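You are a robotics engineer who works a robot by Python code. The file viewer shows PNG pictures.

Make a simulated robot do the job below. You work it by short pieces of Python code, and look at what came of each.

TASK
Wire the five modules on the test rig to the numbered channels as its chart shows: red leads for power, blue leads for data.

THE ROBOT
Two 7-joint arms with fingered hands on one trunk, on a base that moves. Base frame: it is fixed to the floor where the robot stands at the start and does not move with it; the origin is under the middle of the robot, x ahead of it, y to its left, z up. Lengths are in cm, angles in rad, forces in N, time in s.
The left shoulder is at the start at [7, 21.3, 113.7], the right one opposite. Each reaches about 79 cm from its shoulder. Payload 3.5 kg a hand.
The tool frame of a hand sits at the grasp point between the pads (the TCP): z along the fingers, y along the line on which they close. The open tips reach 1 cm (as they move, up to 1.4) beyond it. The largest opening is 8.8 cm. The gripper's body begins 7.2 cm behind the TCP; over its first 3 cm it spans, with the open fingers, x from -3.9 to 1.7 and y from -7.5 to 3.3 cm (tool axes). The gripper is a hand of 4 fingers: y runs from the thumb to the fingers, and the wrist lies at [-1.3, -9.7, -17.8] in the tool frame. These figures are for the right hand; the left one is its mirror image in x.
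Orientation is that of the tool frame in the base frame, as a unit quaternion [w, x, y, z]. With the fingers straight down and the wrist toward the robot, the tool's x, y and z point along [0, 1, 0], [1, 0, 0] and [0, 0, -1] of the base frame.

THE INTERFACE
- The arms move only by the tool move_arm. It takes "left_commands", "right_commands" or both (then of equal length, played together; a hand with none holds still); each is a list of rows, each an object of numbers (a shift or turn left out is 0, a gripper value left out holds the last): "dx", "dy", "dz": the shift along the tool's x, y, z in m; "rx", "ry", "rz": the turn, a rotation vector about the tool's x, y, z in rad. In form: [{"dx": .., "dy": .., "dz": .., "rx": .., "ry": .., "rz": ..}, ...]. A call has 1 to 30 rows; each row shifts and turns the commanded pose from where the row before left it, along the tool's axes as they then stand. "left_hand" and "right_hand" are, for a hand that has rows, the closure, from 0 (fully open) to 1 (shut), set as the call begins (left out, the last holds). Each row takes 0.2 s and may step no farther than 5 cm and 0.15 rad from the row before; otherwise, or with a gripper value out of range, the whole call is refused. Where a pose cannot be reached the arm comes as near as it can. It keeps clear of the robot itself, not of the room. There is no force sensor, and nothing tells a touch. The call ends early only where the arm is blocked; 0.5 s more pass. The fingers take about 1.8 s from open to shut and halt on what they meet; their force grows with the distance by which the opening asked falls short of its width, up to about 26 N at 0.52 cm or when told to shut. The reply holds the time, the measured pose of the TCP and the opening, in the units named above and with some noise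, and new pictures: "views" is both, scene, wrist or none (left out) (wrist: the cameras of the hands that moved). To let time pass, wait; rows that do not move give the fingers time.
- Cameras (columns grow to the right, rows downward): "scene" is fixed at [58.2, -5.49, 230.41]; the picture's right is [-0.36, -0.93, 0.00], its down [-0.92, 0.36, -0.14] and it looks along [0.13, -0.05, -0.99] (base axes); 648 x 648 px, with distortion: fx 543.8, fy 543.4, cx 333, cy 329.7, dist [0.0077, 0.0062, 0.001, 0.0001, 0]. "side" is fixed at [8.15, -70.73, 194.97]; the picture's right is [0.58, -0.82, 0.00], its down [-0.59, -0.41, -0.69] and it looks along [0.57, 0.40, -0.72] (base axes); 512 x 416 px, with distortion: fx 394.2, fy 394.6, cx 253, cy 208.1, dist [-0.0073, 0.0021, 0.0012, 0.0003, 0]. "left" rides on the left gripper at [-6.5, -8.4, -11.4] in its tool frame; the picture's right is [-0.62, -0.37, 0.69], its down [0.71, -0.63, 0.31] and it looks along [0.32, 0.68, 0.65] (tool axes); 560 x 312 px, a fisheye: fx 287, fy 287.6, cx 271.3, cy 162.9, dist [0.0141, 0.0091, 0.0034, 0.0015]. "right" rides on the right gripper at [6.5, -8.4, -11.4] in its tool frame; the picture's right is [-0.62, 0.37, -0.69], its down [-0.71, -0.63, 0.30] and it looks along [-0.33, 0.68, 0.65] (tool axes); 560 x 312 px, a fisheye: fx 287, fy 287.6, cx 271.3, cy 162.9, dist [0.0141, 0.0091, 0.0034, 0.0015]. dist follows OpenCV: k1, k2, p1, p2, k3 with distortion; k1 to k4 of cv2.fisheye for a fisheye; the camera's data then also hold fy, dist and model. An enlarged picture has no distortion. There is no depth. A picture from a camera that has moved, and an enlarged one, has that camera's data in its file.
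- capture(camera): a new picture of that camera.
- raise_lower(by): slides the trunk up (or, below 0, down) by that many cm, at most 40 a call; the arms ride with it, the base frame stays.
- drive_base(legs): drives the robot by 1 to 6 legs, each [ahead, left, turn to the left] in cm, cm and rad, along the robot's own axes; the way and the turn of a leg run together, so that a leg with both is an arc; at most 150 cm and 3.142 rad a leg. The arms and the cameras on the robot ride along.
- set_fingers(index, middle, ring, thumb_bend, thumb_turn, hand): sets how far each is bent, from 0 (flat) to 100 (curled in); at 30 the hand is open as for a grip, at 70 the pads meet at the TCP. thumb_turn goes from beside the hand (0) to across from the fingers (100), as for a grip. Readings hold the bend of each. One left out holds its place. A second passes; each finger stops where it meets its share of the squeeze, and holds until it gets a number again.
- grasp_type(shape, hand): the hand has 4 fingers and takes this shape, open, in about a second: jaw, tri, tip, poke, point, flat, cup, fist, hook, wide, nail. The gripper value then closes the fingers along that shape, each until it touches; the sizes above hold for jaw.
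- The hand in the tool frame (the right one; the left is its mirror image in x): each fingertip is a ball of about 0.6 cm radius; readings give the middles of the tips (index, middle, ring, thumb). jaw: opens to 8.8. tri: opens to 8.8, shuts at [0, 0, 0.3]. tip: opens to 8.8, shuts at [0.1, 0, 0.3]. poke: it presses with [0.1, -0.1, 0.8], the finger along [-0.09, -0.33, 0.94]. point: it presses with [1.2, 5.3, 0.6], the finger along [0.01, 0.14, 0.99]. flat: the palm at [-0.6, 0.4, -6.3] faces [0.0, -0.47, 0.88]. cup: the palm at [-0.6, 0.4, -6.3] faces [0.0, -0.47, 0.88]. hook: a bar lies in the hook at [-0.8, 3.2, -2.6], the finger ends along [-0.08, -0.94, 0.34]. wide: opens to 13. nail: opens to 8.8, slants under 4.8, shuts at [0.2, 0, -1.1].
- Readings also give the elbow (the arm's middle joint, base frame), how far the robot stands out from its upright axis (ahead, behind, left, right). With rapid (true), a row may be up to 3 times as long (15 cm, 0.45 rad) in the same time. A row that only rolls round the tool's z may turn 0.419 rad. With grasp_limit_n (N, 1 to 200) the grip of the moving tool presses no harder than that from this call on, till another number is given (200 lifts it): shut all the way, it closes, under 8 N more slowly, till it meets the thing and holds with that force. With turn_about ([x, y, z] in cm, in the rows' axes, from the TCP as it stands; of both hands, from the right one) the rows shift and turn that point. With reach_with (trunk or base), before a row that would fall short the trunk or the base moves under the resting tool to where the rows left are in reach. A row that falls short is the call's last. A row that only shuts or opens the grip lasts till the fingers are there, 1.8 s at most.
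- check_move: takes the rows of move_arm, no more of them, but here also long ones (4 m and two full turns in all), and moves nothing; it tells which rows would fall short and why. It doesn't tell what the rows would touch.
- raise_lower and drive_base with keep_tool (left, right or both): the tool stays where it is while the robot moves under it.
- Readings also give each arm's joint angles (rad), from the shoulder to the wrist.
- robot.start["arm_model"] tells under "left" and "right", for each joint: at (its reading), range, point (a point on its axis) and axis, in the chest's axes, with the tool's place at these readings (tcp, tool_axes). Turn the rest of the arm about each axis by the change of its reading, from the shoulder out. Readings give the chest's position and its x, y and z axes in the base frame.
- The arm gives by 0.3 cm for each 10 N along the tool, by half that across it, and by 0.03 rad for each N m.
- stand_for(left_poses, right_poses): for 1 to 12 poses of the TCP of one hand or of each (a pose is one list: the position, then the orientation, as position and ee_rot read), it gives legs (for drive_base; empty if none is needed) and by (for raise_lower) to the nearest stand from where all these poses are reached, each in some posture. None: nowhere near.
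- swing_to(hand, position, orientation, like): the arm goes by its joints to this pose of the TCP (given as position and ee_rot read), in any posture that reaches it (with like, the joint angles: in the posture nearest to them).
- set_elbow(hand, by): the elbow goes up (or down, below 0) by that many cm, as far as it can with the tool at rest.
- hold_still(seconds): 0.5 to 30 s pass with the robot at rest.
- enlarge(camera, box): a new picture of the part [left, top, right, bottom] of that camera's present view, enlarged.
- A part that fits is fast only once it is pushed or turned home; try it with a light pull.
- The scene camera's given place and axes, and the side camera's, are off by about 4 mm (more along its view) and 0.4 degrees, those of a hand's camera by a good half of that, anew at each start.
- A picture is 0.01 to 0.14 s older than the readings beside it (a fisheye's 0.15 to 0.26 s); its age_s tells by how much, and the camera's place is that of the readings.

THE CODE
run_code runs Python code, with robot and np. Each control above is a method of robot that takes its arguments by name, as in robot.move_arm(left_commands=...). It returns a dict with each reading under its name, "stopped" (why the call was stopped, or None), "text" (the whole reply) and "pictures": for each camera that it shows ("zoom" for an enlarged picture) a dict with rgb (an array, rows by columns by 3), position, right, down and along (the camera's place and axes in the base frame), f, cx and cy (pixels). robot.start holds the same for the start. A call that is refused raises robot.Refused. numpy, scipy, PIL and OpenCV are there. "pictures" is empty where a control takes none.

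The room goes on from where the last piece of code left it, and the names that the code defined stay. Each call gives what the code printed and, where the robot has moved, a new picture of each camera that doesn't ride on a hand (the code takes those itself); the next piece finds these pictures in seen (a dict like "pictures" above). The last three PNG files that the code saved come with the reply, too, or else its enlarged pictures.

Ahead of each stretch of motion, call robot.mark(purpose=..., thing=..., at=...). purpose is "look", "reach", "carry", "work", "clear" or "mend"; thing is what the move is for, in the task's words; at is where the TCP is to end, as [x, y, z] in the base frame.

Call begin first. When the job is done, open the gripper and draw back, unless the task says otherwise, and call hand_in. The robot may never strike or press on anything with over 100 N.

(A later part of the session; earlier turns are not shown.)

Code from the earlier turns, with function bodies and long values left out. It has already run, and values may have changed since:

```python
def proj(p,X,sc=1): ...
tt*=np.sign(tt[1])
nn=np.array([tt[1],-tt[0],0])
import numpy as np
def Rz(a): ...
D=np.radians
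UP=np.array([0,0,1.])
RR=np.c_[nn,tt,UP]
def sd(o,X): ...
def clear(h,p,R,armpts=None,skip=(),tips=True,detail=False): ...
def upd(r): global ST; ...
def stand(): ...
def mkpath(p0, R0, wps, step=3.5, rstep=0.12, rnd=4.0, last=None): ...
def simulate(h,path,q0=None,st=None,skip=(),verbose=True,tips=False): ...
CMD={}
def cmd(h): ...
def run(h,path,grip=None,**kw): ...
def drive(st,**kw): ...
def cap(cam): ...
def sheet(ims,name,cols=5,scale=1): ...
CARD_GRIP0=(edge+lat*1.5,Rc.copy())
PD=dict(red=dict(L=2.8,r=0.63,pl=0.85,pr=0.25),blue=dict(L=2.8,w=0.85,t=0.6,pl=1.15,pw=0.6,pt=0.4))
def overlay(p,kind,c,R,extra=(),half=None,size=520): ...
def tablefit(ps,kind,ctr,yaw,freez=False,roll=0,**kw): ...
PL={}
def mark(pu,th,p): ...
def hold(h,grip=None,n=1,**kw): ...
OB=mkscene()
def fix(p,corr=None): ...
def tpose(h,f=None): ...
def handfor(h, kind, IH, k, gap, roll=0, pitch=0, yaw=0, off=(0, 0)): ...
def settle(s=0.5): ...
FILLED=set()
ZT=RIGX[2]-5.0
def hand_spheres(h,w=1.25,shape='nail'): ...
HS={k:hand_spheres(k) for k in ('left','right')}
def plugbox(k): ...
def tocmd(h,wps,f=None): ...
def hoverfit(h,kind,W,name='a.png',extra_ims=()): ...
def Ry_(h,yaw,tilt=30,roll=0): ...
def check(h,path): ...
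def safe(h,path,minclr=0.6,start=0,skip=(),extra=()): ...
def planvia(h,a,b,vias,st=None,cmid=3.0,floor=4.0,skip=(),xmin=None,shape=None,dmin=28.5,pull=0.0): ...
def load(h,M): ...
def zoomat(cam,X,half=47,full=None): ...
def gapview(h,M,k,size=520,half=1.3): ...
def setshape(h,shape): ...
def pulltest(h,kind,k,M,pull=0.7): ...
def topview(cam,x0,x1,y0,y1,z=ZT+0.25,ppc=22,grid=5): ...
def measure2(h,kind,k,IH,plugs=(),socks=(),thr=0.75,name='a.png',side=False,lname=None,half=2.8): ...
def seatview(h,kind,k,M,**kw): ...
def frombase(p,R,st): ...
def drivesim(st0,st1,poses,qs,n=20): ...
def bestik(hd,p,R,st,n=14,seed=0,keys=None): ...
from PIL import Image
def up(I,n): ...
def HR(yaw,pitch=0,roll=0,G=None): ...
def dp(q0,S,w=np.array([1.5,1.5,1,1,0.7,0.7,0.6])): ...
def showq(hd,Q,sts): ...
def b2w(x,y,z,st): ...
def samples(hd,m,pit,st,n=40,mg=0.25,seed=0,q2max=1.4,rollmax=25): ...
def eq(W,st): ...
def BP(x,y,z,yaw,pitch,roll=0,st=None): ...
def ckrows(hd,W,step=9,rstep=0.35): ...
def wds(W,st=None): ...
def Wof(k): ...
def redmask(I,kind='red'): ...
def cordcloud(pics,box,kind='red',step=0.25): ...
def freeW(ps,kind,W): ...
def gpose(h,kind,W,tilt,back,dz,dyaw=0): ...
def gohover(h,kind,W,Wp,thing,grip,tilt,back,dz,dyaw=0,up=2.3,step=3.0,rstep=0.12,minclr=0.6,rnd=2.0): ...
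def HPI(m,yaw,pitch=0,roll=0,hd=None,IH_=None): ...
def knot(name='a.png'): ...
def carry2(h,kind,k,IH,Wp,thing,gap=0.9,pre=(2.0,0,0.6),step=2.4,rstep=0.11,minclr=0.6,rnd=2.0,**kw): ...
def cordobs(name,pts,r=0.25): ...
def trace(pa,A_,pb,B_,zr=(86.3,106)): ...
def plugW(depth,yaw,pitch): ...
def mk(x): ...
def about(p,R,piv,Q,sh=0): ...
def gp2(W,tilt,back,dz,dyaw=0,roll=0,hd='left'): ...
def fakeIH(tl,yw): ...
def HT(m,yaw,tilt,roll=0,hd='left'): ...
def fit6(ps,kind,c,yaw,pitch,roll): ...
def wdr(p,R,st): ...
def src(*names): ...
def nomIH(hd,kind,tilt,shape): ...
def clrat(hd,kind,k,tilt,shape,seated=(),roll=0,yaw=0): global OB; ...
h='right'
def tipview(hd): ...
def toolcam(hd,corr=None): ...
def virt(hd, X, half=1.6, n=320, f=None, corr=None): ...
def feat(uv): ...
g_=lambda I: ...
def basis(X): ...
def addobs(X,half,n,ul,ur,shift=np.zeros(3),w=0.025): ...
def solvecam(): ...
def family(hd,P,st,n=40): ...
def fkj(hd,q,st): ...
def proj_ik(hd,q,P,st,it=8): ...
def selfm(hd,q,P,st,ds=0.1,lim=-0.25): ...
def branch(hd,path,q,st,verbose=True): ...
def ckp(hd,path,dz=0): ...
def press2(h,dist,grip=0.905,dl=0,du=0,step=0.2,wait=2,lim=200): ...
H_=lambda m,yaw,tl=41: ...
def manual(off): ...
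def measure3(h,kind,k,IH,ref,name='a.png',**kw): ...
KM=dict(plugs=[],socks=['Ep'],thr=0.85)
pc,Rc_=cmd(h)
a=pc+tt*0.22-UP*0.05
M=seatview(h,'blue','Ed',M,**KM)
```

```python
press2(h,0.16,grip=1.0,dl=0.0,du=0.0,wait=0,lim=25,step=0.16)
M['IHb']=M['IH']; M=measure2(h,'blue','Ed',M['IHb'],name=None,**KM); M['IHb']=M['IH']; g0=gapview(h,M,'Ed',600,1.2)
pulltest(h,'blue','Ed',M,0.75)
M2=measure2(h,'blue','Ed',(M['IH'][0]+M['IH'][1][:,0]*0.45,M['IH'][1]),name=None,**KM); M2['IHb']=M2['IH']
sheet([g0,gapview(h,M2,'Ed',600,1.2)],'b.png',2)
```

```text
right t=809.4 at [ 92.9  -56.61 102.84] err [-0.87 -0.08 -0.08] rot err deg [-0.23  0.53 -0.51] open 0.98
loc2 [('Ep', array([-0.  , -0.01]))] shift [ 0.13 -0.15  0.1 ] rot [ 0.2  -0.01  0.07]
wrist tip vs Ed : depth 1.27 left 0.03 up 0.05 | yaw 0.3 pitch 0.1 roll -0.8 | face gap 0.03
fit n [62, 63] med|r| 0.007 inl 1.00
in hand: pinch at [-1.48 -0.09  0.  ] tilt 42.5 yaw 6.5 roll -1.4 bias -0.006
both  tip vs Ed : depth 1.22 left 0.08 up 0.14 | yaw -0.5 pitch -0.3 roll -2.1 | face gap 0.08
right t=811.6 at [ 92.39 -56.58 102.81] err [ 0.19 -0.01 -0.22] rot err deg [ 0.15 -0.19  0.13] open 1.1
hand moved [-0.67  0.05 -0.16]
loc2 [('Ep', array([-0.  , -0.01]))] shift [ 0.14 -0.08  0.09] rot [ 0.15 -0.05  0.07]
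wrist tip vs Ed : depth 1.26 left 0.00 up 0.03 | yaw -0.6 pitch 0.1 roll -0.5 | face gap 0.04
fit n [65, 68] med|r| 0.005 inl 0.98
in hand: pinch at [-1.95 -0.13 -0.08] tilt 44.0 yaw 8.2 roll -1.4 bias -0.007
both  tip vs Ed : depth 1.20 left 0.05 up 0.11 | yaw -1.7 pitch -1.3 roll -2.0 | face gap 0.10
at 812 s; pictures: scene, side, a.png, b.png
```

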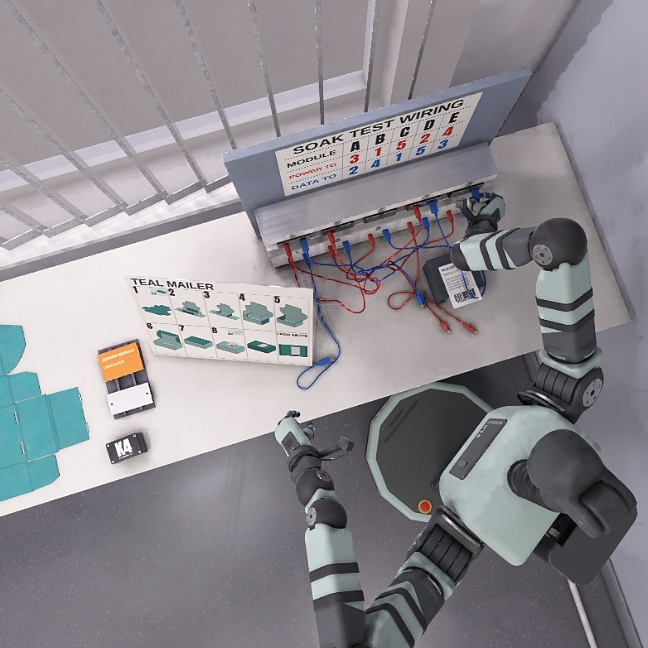

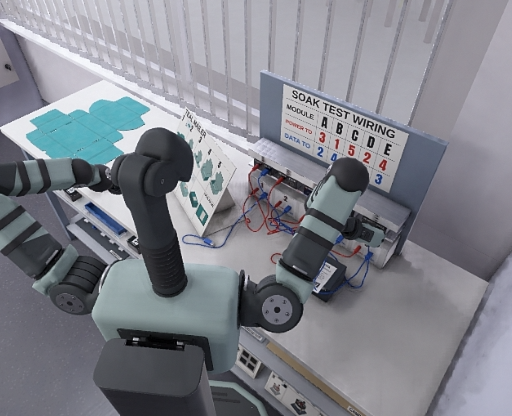

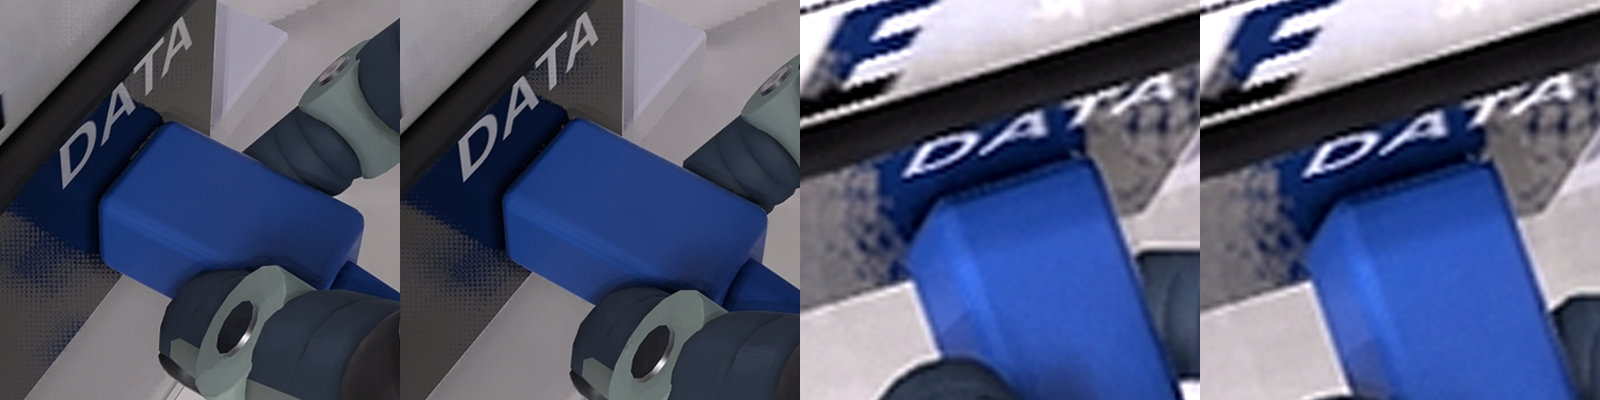

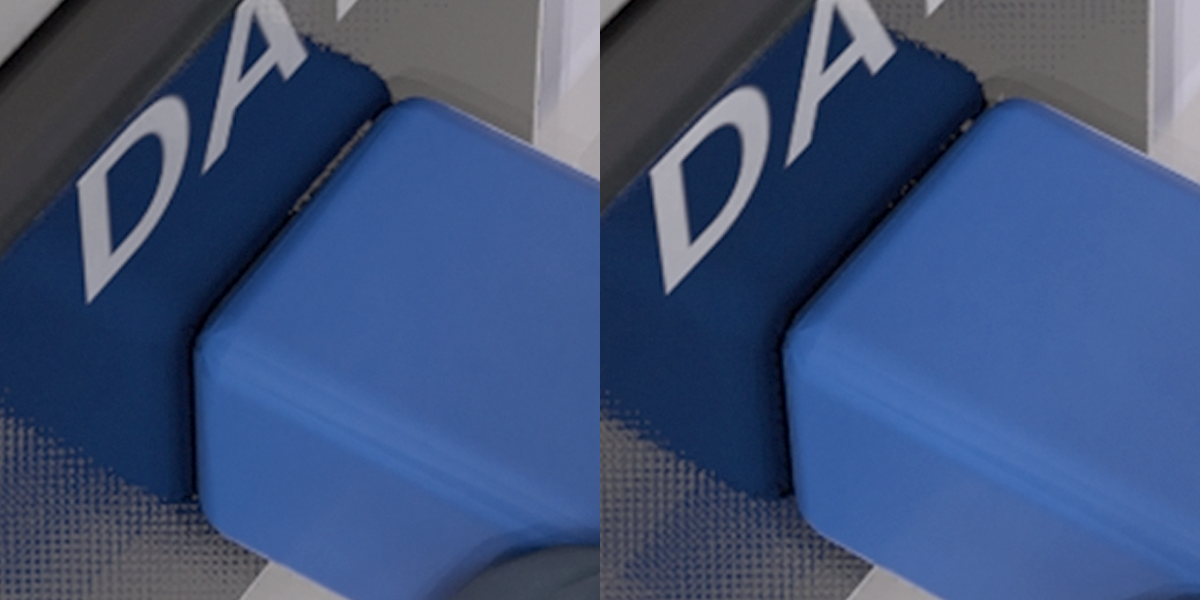

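```python
FILLED.add('Ed'); plugbox('Ed'); stC=stand()
TR=frombase(*HT((44,-14,104),85,5,hd='right'),stC); print(TR[0],wdr(*TR,stC))
p0,R0=cmd(h); a=(p0+UP*2.6-nn*1.5,R0)
Wp=planvia('right',a,TR,[H_((88,-52,109),15,28),H_((82,-40,112),65,10)],cmid=3.0,pull=0.1)
path=mkpath(p0,R0,[(p0+UP*1.4-nn*0.8,R0),a]+Wp+[TR],step=3.5,rstep=0.13,rnd=2); simulate(h,path[1:]); print(len(path),check(h,path)); pathR=path
shp=ST['left_shape']; PS={}
def lp(name,W,kind,tilt,back): 
    ST['left_shape']='nail' if kind=='red' else 'tip'; PS[name]=gp2(W,tilt,back,0,hd='left')
def Wof(x,y,yaw): R=Rz(D(yaw)); return (np.array([x,y,ZT+0.62])+R[:,0]*1.38,R)
lp('r5f',Wof(64,-47,-140),'red',25,2.2); lp('r3a',Wof(67,-40.8,-165),'red',25,2.2); lp('b2f',Wof(76.5,-37.5,178),'blue',40,2.1); lp('b3b',Wof(70.25,-7.4,-88),'blue',40,2.1)
for k,kind,tl,ro in(('Ep','red',22,-22),('Bd','blue',38,0),('Cp','red',22,0),('Cd','blue',38,0)):
    sh_='nail' if kind=='red' else 'tip'; ST['left_shape']=sh_; PS[k]=handfor('left',kind,nomIH('left',kind,tl,sh_),k,-PD[kind]['pl']-0.7,roll=ro)
ST['left_shape']=shp; PS['card']=CARD_GRIP0 if isinstance(CARD_GRIP0,tuple) else None; print(CARD_GRIP0)
def stscore(st):
    o={}
    for k,P in PS.items():
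        if P is None: continue
        r=bestik('left',*P,st,n=5); o[k]=(r[0][0] if r else -1,int(wds([P],st)[0]))
    return o
for st in[(28,-35.5,-0.72,127.9),(28,-35.5,-0.72,122),(28.5,-35,-0.55,122),(28.5,-38,-0.55,122),(28.5,-33,-0.4,122),(28.5,-38,-0.4,122),(28.5,-42,-0.35,122)]:
    print(st,stscore(st))
```

```text
[ 74.19 -25.75 112.52] 29
plan: len 57 min clr-need 1.2 wrist dist 28.4..31.9
[array([ 88.04, -51.42, 108.36]), array([ 82.98, -38.54, 111.63])]
right 18 rows; worst clr (4.68, 'plugEd', 0) min margin 0.17 max err 0.00 q [2.57 0.61 1.   2.3  1.1  0.02 0.16] elbow [ 66.17 -55.62 142.54]
19 every row is in reach
(array([ 84.57, -13.08, 101.37]), array([[ 0.48,  0.84,  0.27],
       [-0.14, -0.24,  0.96],
       [ 0.87, -0.49,  0.  ]]))
(28, -35.5, -0.72, 127.9) {'r5f': (0.4, 33), 'r3a': (0.59, 37), 'b2f': (1.01, 51), 'b3b': (0.35, 43), 'Ep': (0.47, 50), 'Bd': (0.61, 39), 'Cp': (0.62, 44), 'Cd': (0.5, 42), 'card': (0.17, 32)}
(28, -35.5, -0.72, 122) {'r5f': (0.2, 29), 'r3a': (0.4, 34), 'b2f': (1.01, 48), 'b3b': (0.08, 39), 'Ep': (0.45, 50), 'Bd': (0.58, 37), 'Cp': (0.58, 43), 'Cd': (0.47, 40), 'card': (0.13, 29)}
(28.5, -35, -0.55, 122) {'r5f': (0.29, 31), 'r3a': (0.49, 36), 'b2f': (0.99, 50), 'b3b': (0.28, 37), 'Ep': (0.2, 53), 'Bd': (0.51, 40), 'Cp': (0.39, 46), 'Cd': (0.29, 44), 'card': (0.27, 31)}
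(28.5, -38, -0.55, 122) {'r5f': (0.25, 30), 'r3a': (0.46, 35), 'b2f': (0.97, 50), 'b3b': (0.25, 39), 'Ep': (0.31, 51), 'Bd': (0.58, 39), 'Cp': (0.45, 45), 'Cd': (0.35, 42), 'card': (0.24, 31)}
(28.5, -33, -0.4, 122) {'r5f': (0.44, 35), 'r3a': (0.63, 39), 'b2f': (0.86, 53), 'b3b': (0.45, 35), 'Ep': (-1, 58), 'Bd': (0.36, 43), 'Cp': (0.27, 50), 'Cd': (0.2, 48), 'card': (0.07, 34)}
(28.5, -38, -0.4, 122) {'r5f': (0.35, 32), 'r3a': (0.57, 37), 'b2f': (0.9, 52), 'b3b': (0.45, 39), 'Ep': (0.07, 55), 'Bd': (0.44, 42), 'Cp': (0.38, 48), 'Cd': (0.29, 45), 'card': (0.19, 33)}
(28.5, -42, -0.35, 122) {'r5f': (0.32, 32), 'r3a': (0.57, 37), 'b2f': (0.84, 53), 'b3b': (0.5, 41), 'Ep': (0.17, 53), 'Bd': (0.49, 42), 'Cp': (0.38, 47), 'Cd': (0.33, 45), 'card': (0.23, 33)}
at 812 s; pictures: scene, side
```

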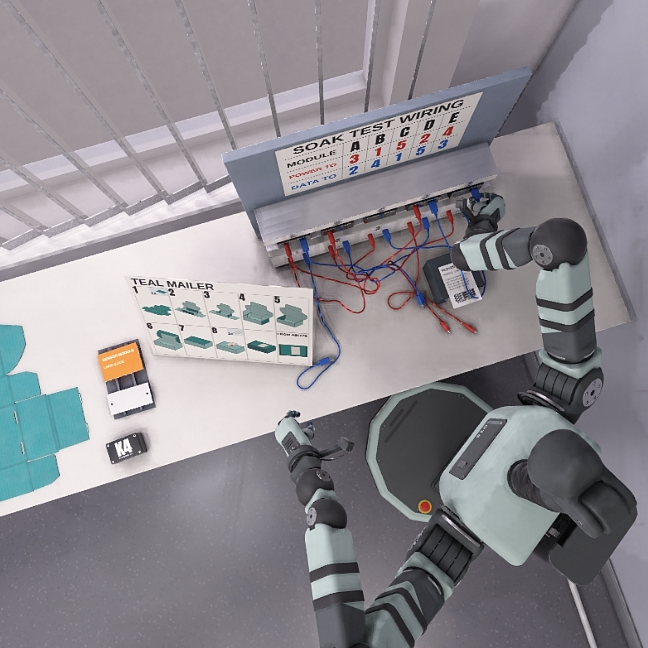

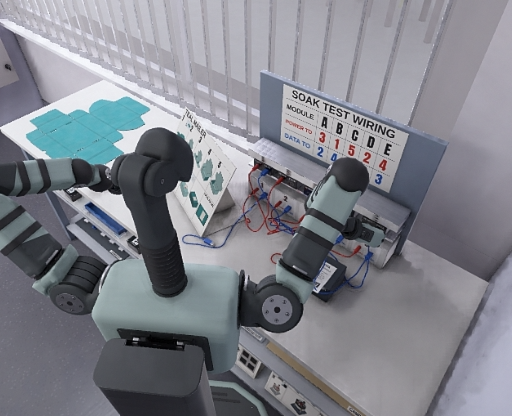

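```python
mark('clear','blue lead in E DATA',TR[0]); hold(h,0.745,grasp_limit_n=5); run(h,pathR); settle()
stD=(28.5,-36.5,-0.68,127.9); st_=stand(); stU=st_[:3]+(127.9,)
drivesim(stU,stD,{k:(cmd(k)[0]+UP*(127.9-st_[3]),cmd(k)[1]) for k in('left','right')},{k:np.array(ST[k+'_joint angles']) for k in('left','right')})
print(ST['right_joint angles'],ST['right_elbow'],ST['trunk travel left (down, up)'])
```

```text
open 2.11 tips [0.05, 1.83, 0.34] [0.02, -1.71, 0.2] None
right t=818.0 at [ 74.31 -25.54 112.06] err [ 0.12  0.21 -0.46] rot err deg [0.06 0.   0.08] open 2.1
[(7.3, 'base d-60', '', 0.3), (7.3, 'base d-60', '', 0.25), (7.3, 'base d-60', '', 0.35), (7.3, 'base d-60', '', 0.2)]
[2.82, 0.391, 0.628, 2.314, 0.703, -0.014, 0.211] [59.85, -53.18, 147.85] [-78.2, 5.8]
at 819 s; pictures: scene, side
```

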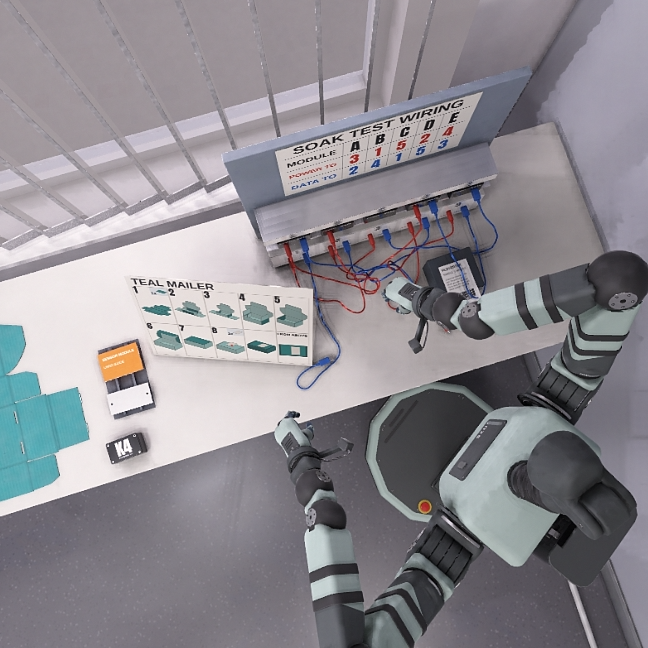

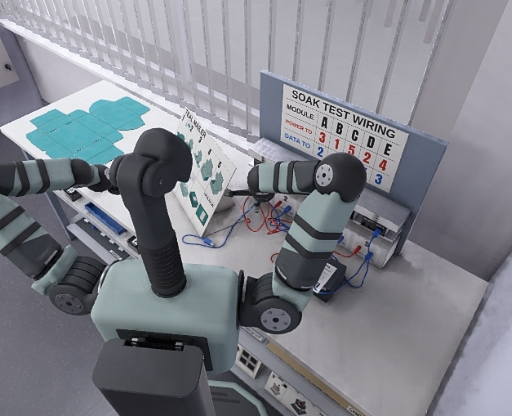

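```python
mark('reach','red lead for E POWER',PS['r5f'][0])
upd(robot.raise_lower(by=5.7)); CMD.pop('left',None); CMD.pop('right',None)
drive(stD); h='left'; print(stand(),cmd('left')[0],cmd('right')[0],ST['left_joint angles'])
I=topview('scene',58,102,-66,-22,ppc=21); J=topview('side',58,102,-66,-22,ppc=21); sheet([I,J],'a.png',2)
Image.fromarray(up(cap('left')['rgb'],1200)).save('b.png')
```

```text
stand [ 28.88 -36.75  -0.68 127.6 ] wanted [ 28.5  -36.5   -0.68 127.9 ] None
(28.88, -36.75, -0.679, 127.6) [ 73.85 -50.15 118.46] [ 53.94 -75.35 117.94] [2.96, 0.742, 0.326, 2.356, 0.459, -0.012, -0.106]
at 823 s; pictures: scene, side, a.png, b.png
```

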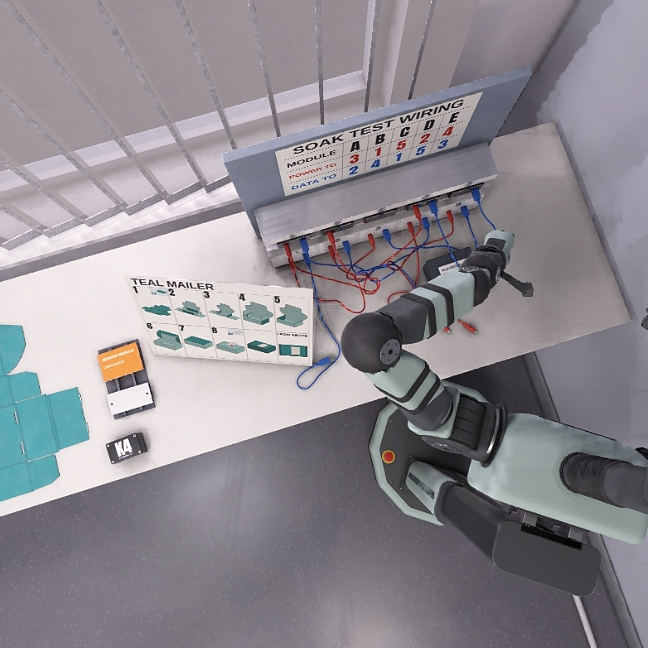

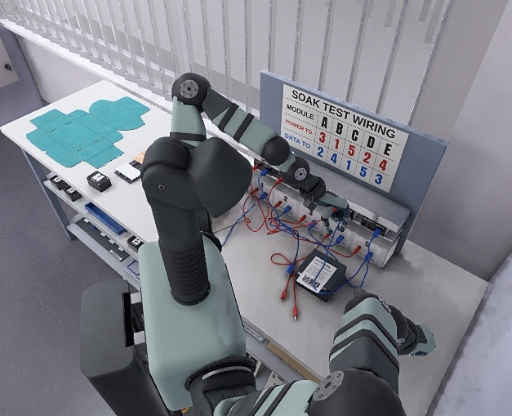

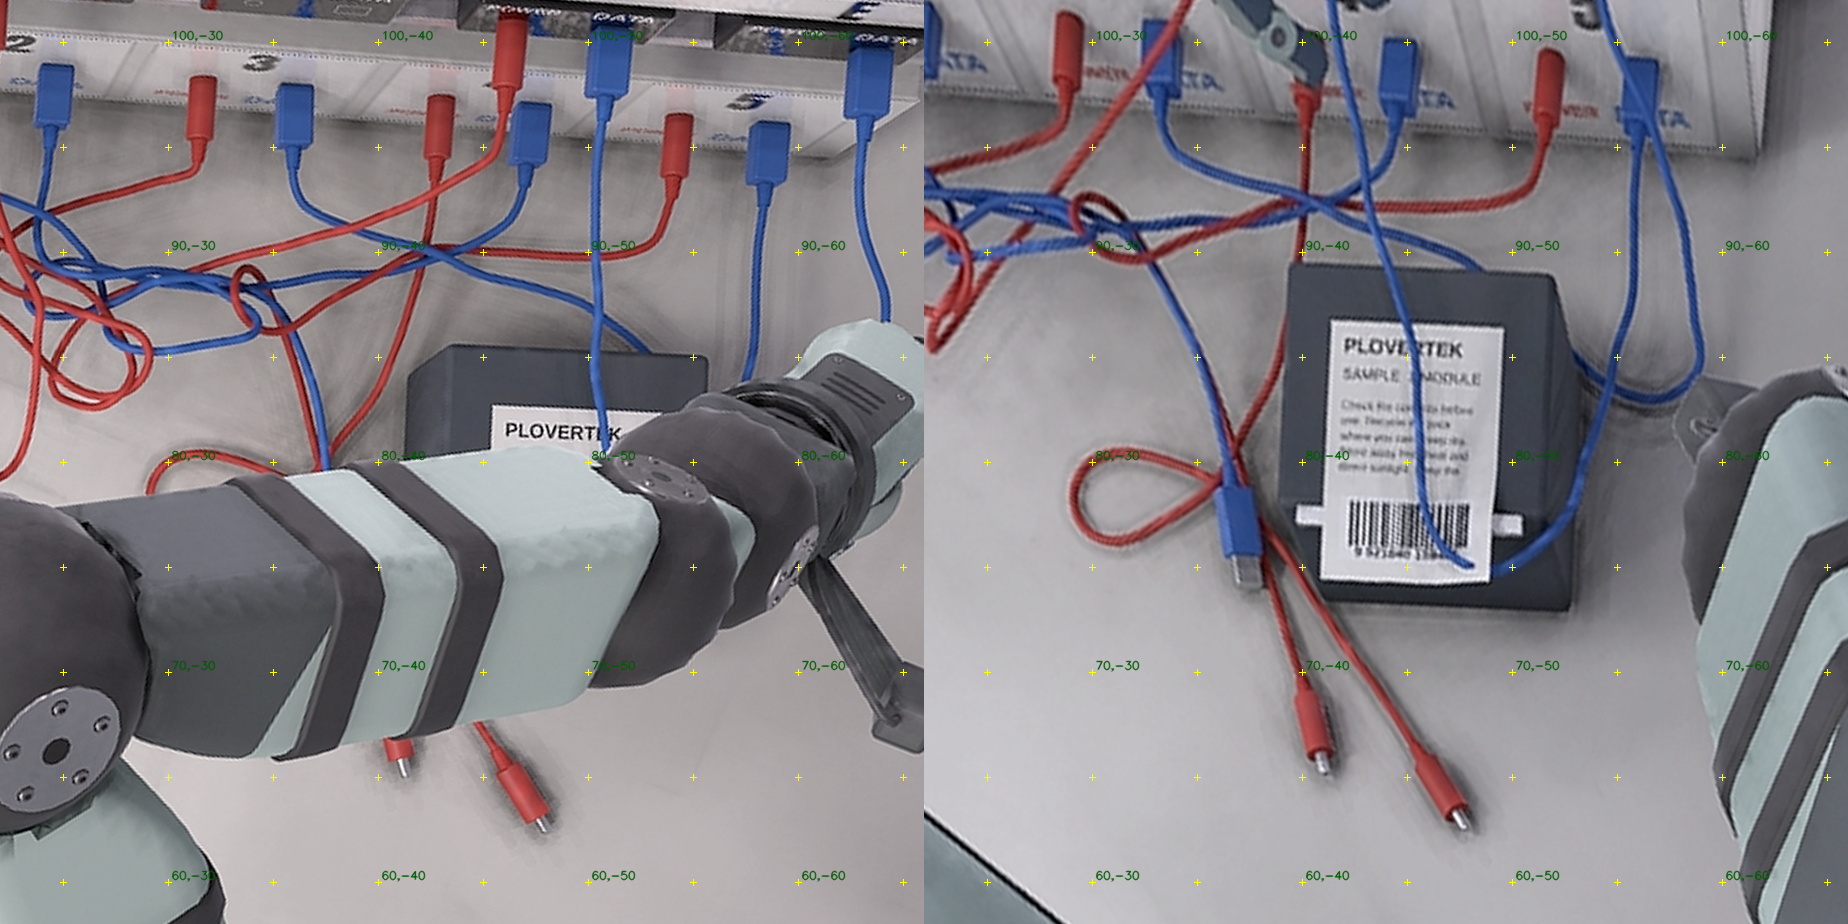

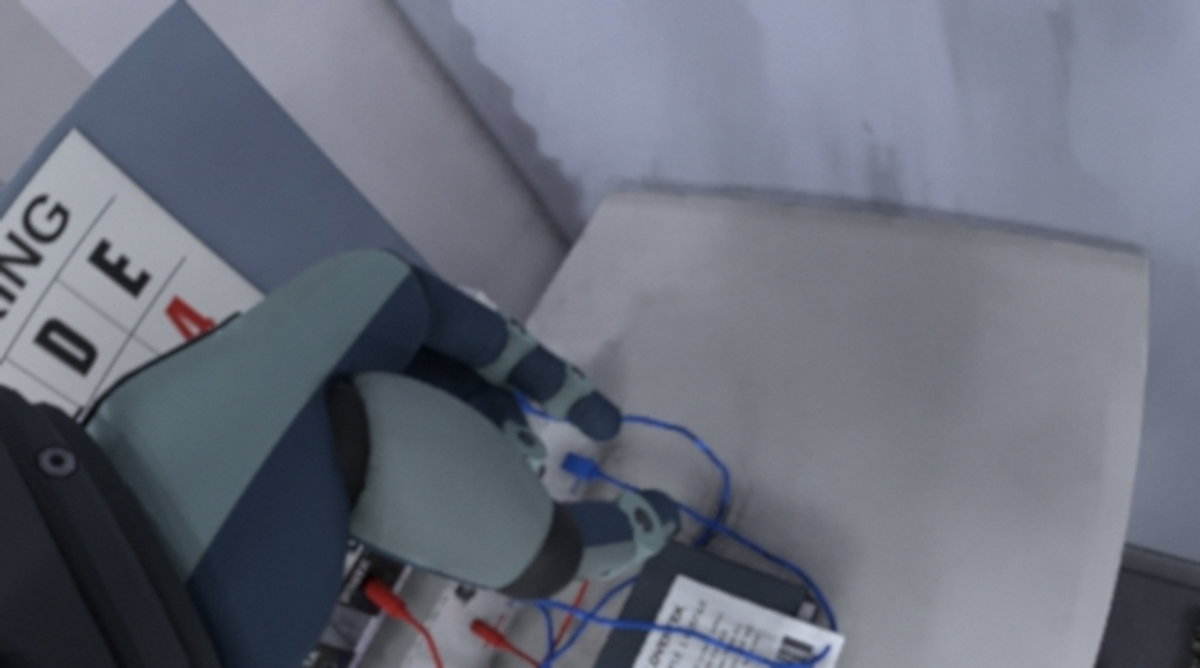

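```python
s1=zoomat('side',np.array([76.5,-37.5,87.5]),43); l1=None
print(proj(fix(cap('left')),np.array([76.5,-37.5,87.5])),proj(fix(cap('right')),np.array([76.5,-37.5,87.5])))
r1=zoomat('right',np.array([76.5,-37.5,87.5]),47,cap('right'))
Wb2=fit6([s1],'blue',np.array([76.5,-37.5,87.4]),178,-5,45); Wb2n=fit6([s1],'blue',np.array([76.5,-37.5,87.4]),178,-5,-45)
sheet([overlay(s1,'blue',*Wb2,size=600,half=4),overlay(s1,'blue',*Wb2n,size=600,half=4),up(r1['rgb'],600)],'a.png',3)
Image.fromarray(up(s1['rgb'],1200)).save('b.png')
```

```text
[320.82 367.71] [-106.79   97.84]
fit n [77] med|r| 0.011 inl 0.92
[ 76.62 -37.24  87.26] [181.7 -32.   39.9]
fit n [78] med|r| 0.010 inl 0.94
[ 76.83 -37.13  86.92] [181.6 -31.8 -29.8]
at 823 s; pictures: a.png, b.png
```

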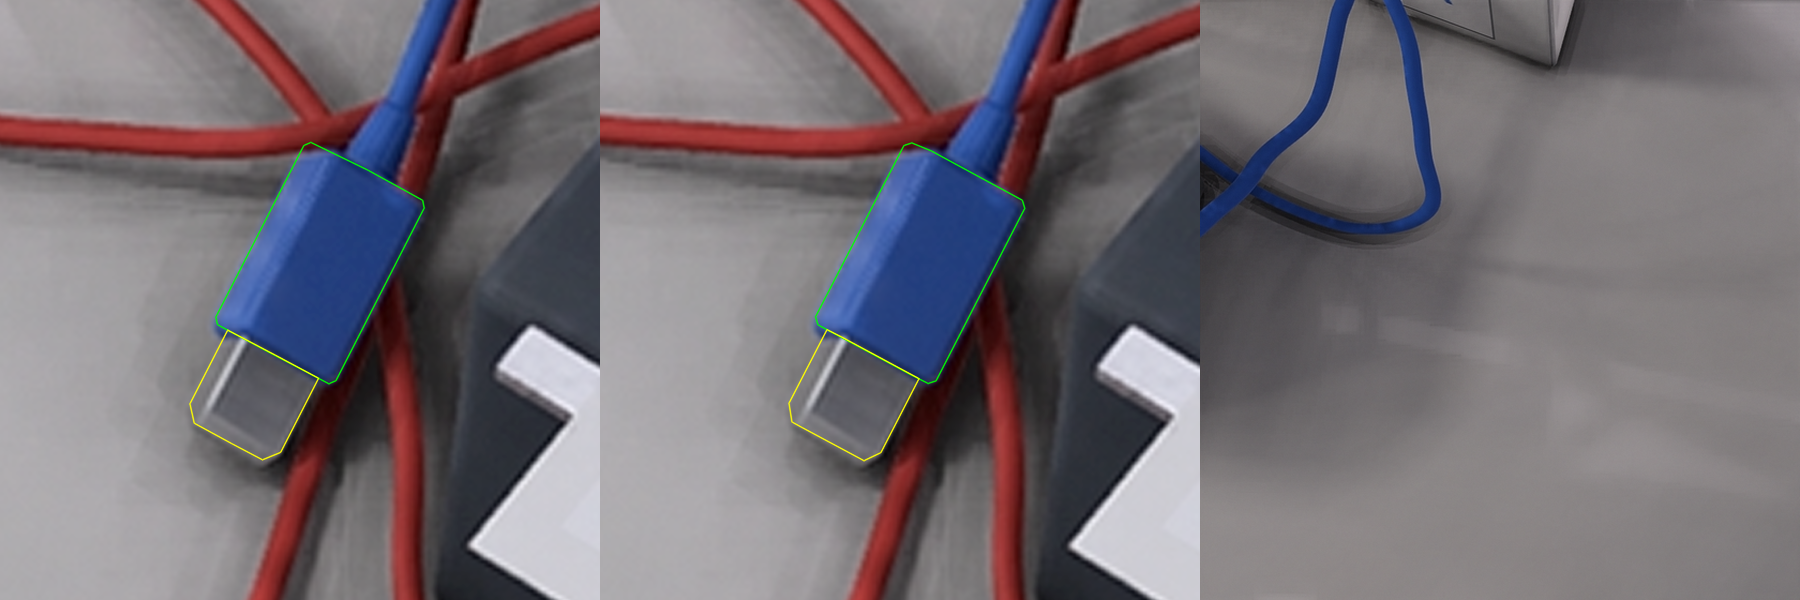

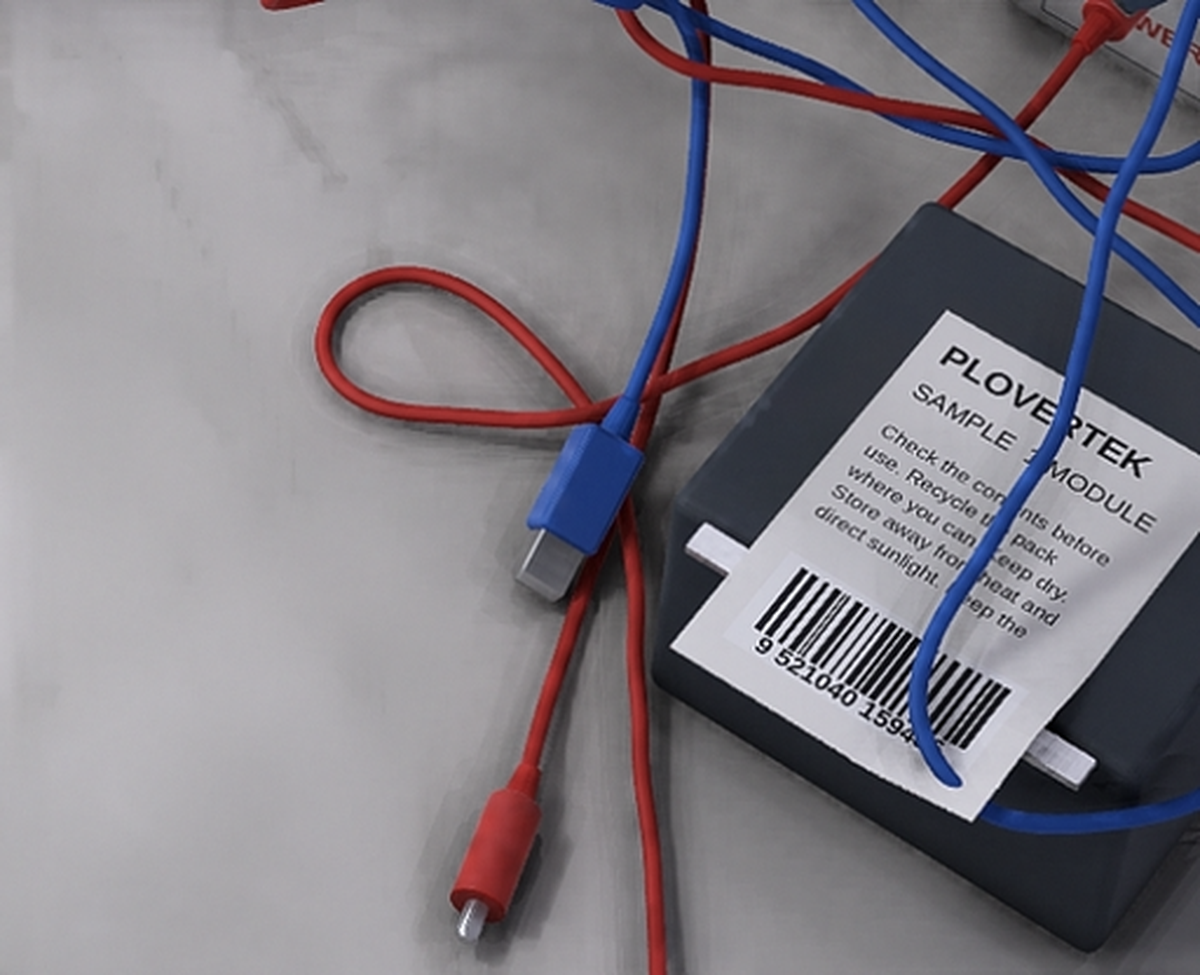

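```python
P5=[zoomat('scene',np.array([64,-47,ZT]),54),zoomat('side',np.array([64,-47,ZT]),43)]
W=PL['r5f']=tablefit(P5,'red',np.array([64.3,-46.9]),D(-145))
PL['r3a']=tablefit(P5[1:],'red',np.array([67.1,-40.7]),D(-165))
cordobs('B5b',[(91.5,-45.7,102.5),(86,-45.7,101.5),(80,-46.5,99),(74,-48,96),(70.3,-50,93.5),(72.3,-53.5,92.5)])
cordobs('B4',[(90.5,-56.6,102.6),(87,-57,101.7),(83.5,-59,97),(82.5,-60,91),(84,-58,87)])
ST['left_shape']='nail'; HS['left']=hand_spheres('left',1.4,'nail')
for tl in(20,25,30):
    g,G=gpose(h,'red',W,tl,2.2,-0.09,-2); print(tl,wds([(g,G)]),clear(h,g,G,detail=True,tips=False),clear(h,g+UP*4,G,detail=True))
g,G=gpose(h,'red',W,26,2.2,-0.09,-2); IH=nomIH(h,'red',24,'nail')
tE=handfor(h,'red',IH,'Ep',0.9,roll=-24); sE=handfor(h,'red',IH,'Ep',-1.6,roll=-24); print(clear(h,*handfor(h,'red',IH,'Ep',-0.88,roll=-24),detail=True))
V=[(g+UP*3,G),HPI((66,-45,95),-143,0,-8),HPI((74,-42,100.5),-122,0,-22),HPI((82,-44,105.5),-75,0,-24),HPI((87,-50,105.5),-25,0,-24),(tE[0]-nn*1.2+UP*0.8,tE[1]),tE,sE]
pth=mkpath(g,G,V,step=3.5,rstep=0.16,rnd=2)
for P in pth[::2]:
    c=clear(h,*P,detail=True); k=sorted(c,key=c.get)[:3]; print(np.round(P[0],1),wds([P]),[(a,c[a]) for a in k])
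app=mkpath(*cmd(h),[(g+UP*12+np.array([-1.5,0,0]),G),(g,G)],step=8,rstep=0.3); print(len(app+pth),ckp(h,app+pth))
ST['left_shape']='tip'
```

```text
fit n [73, 64] med|r| 0.017 inl 0.98
red centre [ 64.26 -46.75  86.78] yaw -147.6 pitch -0.0
fit n [63] med|r| 0.014 inl 0.98
red centre [ 67.19 -40.69  86.78] yaw -166.4 pitch -0.0
20 [33.0] {'table': 0.3, 'printer': 1.8, 'label': -0.0, 'cordB5b_2': 5.9, 'cordB5b_3': 3.3, 'cordB5b_4': 3.4} {'table': 4.0, 'printer': 1.9, 'label': -0.6, 'cordB5b_2': 3.9, 'cordB5b_3': 2.6, 'cordB5b_4': 2.6}
25 [34.0] {'table': 0.2, 'printer': 1.5, 'label': -0.0, 'cordB5b_3': 3.3, 'cordB5b_4': 3.4} {'table': 3.9, 'printer': 1.6, 'label': -0.9, 'cordB5b_2': 3.8, 'cordB5b_3': 2.5, 'cordB5b_4': 2.5}
30 [35.0] {'table': 0.2, 'printer': 1.3, 'label': 0.3, 'cordB5b_3': 3.3, 'cordB5b_4': 3.5} {'table': 3.9, 'printer': 1.3, 'label': -1.2, 'cordB5b_2': 3.9, 'cordB5b_3': 2.4, 'cordB5b_4': 2.4}
{'rig': 5.7, 'rigtop': 2.1, 'mod3': 2.2, 'mod4': 1.6, 'plugDp': 5.8, 'cordR2_0': 6.0, 'plugDd': 1.4, 'plugEd': 0.6, 'cordB5b_0': 2.3, 'cordB5b_1': 4.2, 'cordB4_0': 2.1, 'cordB4_1': 5.3}
[ 64.6 -46.5  87.5] [33.0] [('label', -1.0), ('printer', 1.4), ('table', 1.8)]
[ 66.1 -45.   93.8] [28.0] [('label', 1.0), ('printer', 2.3), ('cordB5b_3', 2.6)]
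[ 71.1 -42.9  97.8] [29.0] [('cordB5b_2', 2.7), ('cordB5b_3', 3.5), ('label', 4.0)]
[ 75.3 -42.6 100.6] [31.0] [('cordB5b_1', 3.2), ('cordB5b_2', 3.2), ('cordB5b_0', 6.0)]
[ 78.4 -43.5 102.5] [31.0] [('cordB5b_1', 3.3), ('cordB5b_0', 3.9), ('cordB5b_2', 4.3)]
[ 81.4 -44.4 104.3] [32.0] [('cordB5b_0', 3.4), ('cordB5b_1', 3.4), ('cordR2_1', 5.1)]
[ 83.5 -46.5 104.5] [34.0] [('cordB5b_0', 2.7), ('cordB5b_1', 2.7), ('cordR2_0', 4.6)]
[ 85.4 -48.6 104.5] [36.0] [('cordB5b_0', 2.3), ('cordB5b_1', 2.7), ('plugDd', 4.6)]
[ 87.5 -50.8 104.2] [40.0] [('cordB5b_0', 2.4), ('cordB5b_1', 3.0), ('plugDd', 3.6)]
[ 90.7 -52.8 102.2] [46.0] [('plugEd', 1.6), ('plugDd', 1.9), ('cordB5b_0', 1.9)]
[ 94.  -53.1 101.6] [49.0] [('plugEd', 0.6), ('mod4', 0.9), ('rigtop', 1.4)]
27 every row is in reach
at 823 s; pictures: scene, side, 3116_zoom.png, 3118_zoom.png
```

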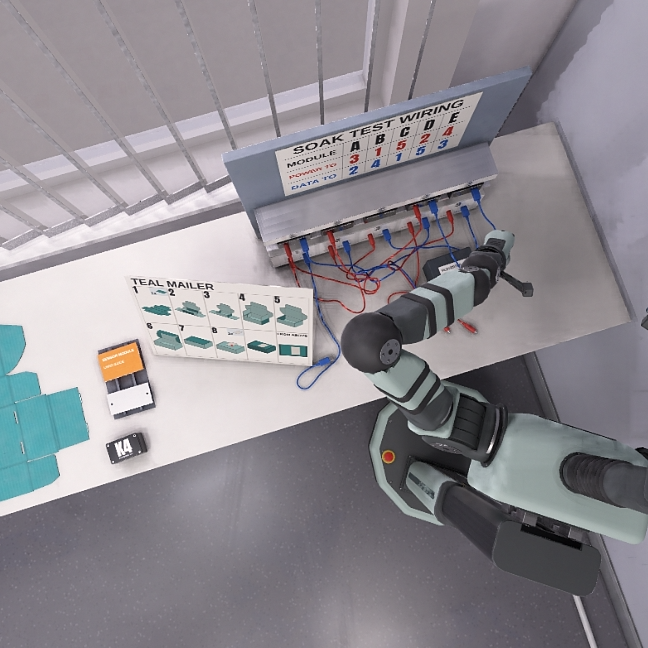

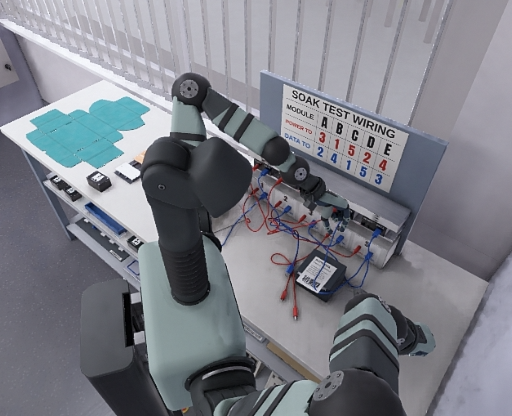

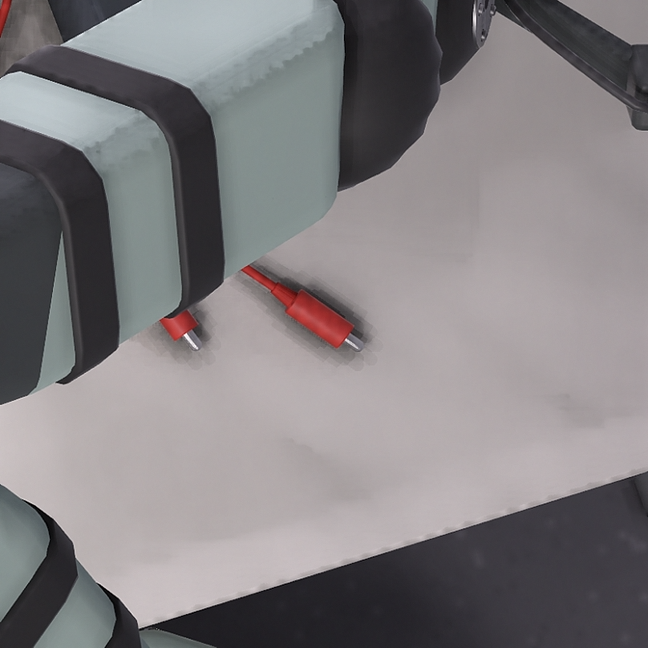

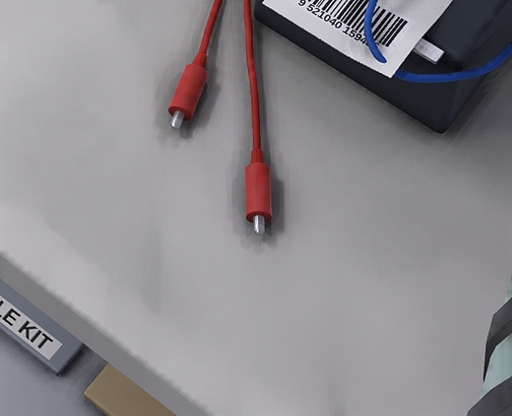

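```python
setshape('left','nail'); ax=W[1][:,0]
g,G=gpose(h,'red',W,23,2.2,-0.09,-2)
Wp=[(g+UP*16+ax*3.5,G),(g+UP*6+ax*3,G),(g+UP*2.3+ax*1.3,G)]
path=mkpath(*cmd(h),tocmd(h,Wp),step=3.2,rstep=0.12,rnd=3)
print(wds(path)); print([min(clear(h,*P,detail=True,skip=('table',)).values(),default=6) for P in path+mkpath(*path[-1],[(g,G)],step=0.7)])
safe(h,path,minclr=0.2,extra=[(g,G)])
mark('reach','red lead for E POWER',g); run(h,path,grip=0.78); settle()
W2,full=hoverfit(h,'red',W,extra_ims=[zoomat('side',W[0]+UP*2,43)['rgb']])
```

```text
[27.0, 25.0, 24.0, 23.0, 22.0, 22.0, 22.0, 23.0, 25.0, 27.0, 29.0, 31.0, 31.0]
[6, 6, 6, 6, 6, 6, 6, 6, 5.3, 3.1, 1.3, 0.2, -0.2, -0.2, -0.1, -0.2, -0.2, -0.1, -0.1]
left 13 rows; worst clr (-0.19, 'label', 12) min margin 0.05 max err 1.65 q [ 0.82  1.21  1.48  2.22  0.16  0.47 -1.45] elbow [ 71.93  -9.88 118.46]
left hand would fall short: row 4, 5, 6 (row 4: joint 4 at its end (1 is at the shoulder); short by 1.1 cm and 0.017 rad; another posture of the arm reaches the last pose; with reach_with the robot looks for a place from which the rows are in reach)
Traceback (most recent call last):
  File "code385", line 6, in <module>
    safe(h,path,minclr=0.2,extra=[(g,G)])
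    ~~~~^^^^^^^^^^^^^^^^^^^^^^^^^^^^^^^^^
  File "code59", line 7, in safe
    if 'every row' not in t or worst[0]<minclr: raise RuntimeError('not run')
                                                ^^^^^^^^^^^^^^^^^^^^^^^^^^^^^
RuntimeError: not run
at 824 s; pictures: scene, side
```

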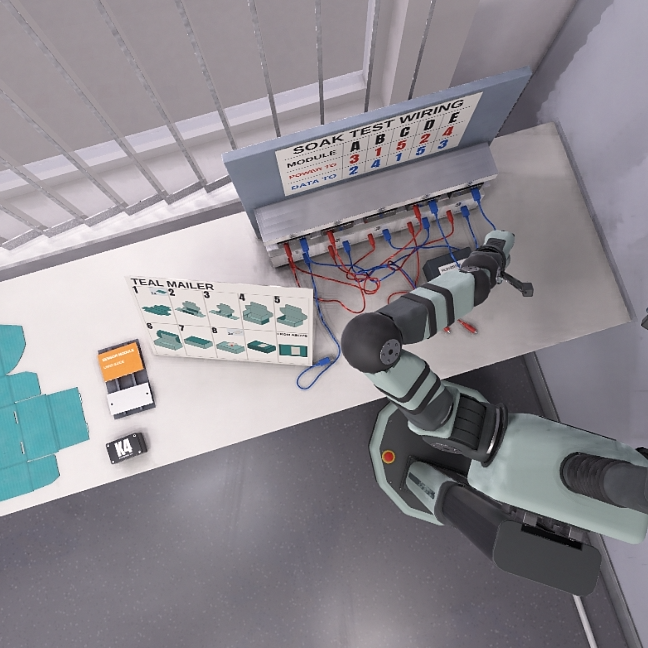

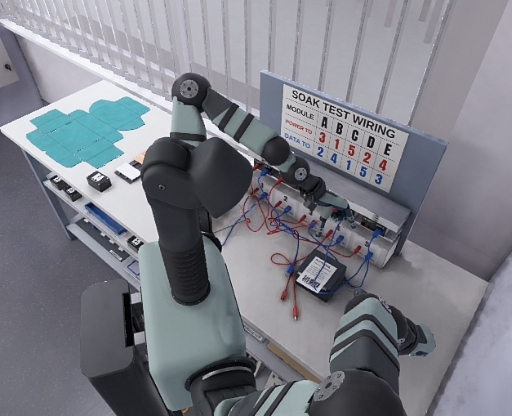

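```python
print(OB['label'][1].round(1),OB['label'][3].round(1))
for tl in(18,23,28,34):
    row=[]
    for dy,ro in((-2,0),(4,0),(-2,6),(3,6)):
        P=gp2(W,tl,2.2,-0.09,dy,roll=ro,hd='left'); c=clear(h,*P,detail=True,tips=False); row.append((dy,ro,c['label'],c['printer'],c['table']))
    print(tl,row)
S_=HS['left']; X=g+S_[:,:3]@G.T; d_=sd(OB['label'],X)-S_[:,3]; i=d_.argmin(); print(S_[i],X[i],d_[i])
```

```text
[ 75.6 -47.1  93.4] [5.9 4.1 0.4]
18 [(-2, 0, 0.0, 1.9, 0.3), (4, 0, 0.4, 2.1, 0.3), (-2, 6, 0.4, 2.2, -0.0), (3, 6, 0.6, 2.3, -0.0)]
23 [(-2, 0, -0.1, 1.6, 0.2), (4, 0, 0.3, 1.8, 0.2), (-2, 6, 0.3, 1.8, -0.0), (3, 6, 0.7, 2.0, -0.0)]
28 [(-2, 0, 0.2, 1.3, 0.2), (4, 0, 0.4, 1.6, 0.2), (-2, 6, 0.5, 1.6, -0.1), (3, 6, 0.8, 1.7, -0.1)]
34 [(-2, 0, 0.3, 1.1, 0.1), (4, 0, 0.6, 1.3, 0.1), (-2, 6, 0.6, 1.3, -0.1), (3, 6, 0.9, 1.5, -0.1)]
[ 2.7  -1.   -8.25  1.32] [ 69.11 -42.71  92.11] -0.07404541827456246
at 824 s; pictures: none, as the robot has not moved
```

```python
g,G=gp2(W,28,2.2,-0.09,-1,roll=3,hd='left'); lf=W[1][:,1]
Wp=[(np.array([67.5,-55,105]),HR(-142,0,-8,G=Ry_(h,0,26))),(g+UP*7+ax*4+lf*1.0,G),(g+UP*2.3+ax*2.2,G)]
path=mkpath(*cmd(h),tocmd(h,Wp),step=3.2,rstep=0.12,rnd=3)
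print(wds(path)); print([min(clear(h,*P,detail=True,skip=('table',)).values(),default=6) for P in path+mkpath(*path[-1],[(g,G)],step=0.7)])
safe(h,path,minclr=0.2,extra=[(g,G)])
mark('reach','red lead for E POWER',g); run(h,path,grip=0.78); settle()
W2,full=hoverfit(h,'red',W,extra_ims=[zoomat('side',W[0]+UP*2,43)['rgb']])
```

```text
[27.0, 27.0, 28.0, 28.0, 29.0, 29.0, 28.0, 28.0, 28.0, 28.0, 30.0, 31.0, 32.0]
[6, 6, 6, 6, 6, 6, 6, 6, 3.7, 2.5, 1.3, 0.6, 0.5, 0.4, 0.4, 0.2, 0.2, 0.1, 0.2, 0.3]
left 13 rows; worst clr (0.46, 'label', 12) min margin 0.15 max err 0.00 q [ 1.21  1.14  0.89  2.2  -0.19  0.38 -1.43] elbow [ 74.11 -12.54 120.89]
every row is in reach
left t=827.3 at [ 62.53 -47.64  88.03] err [-0.25  0.1   0.04] rot err deg [0.3  0.09 0.22] open 2.06
fit n [25] med|r| 0.001 inl 0.96
camera shift [ 0.02  0.   -0.02] prior [-0.03  0.08 -0.06] dyaw 0.0 tips in plug frame [array([0.16, 1.54, 2.3 ]), array([ 0.1 , -1.79,  2.29])]
at 828 s; pictures: scene, side, a.png
```

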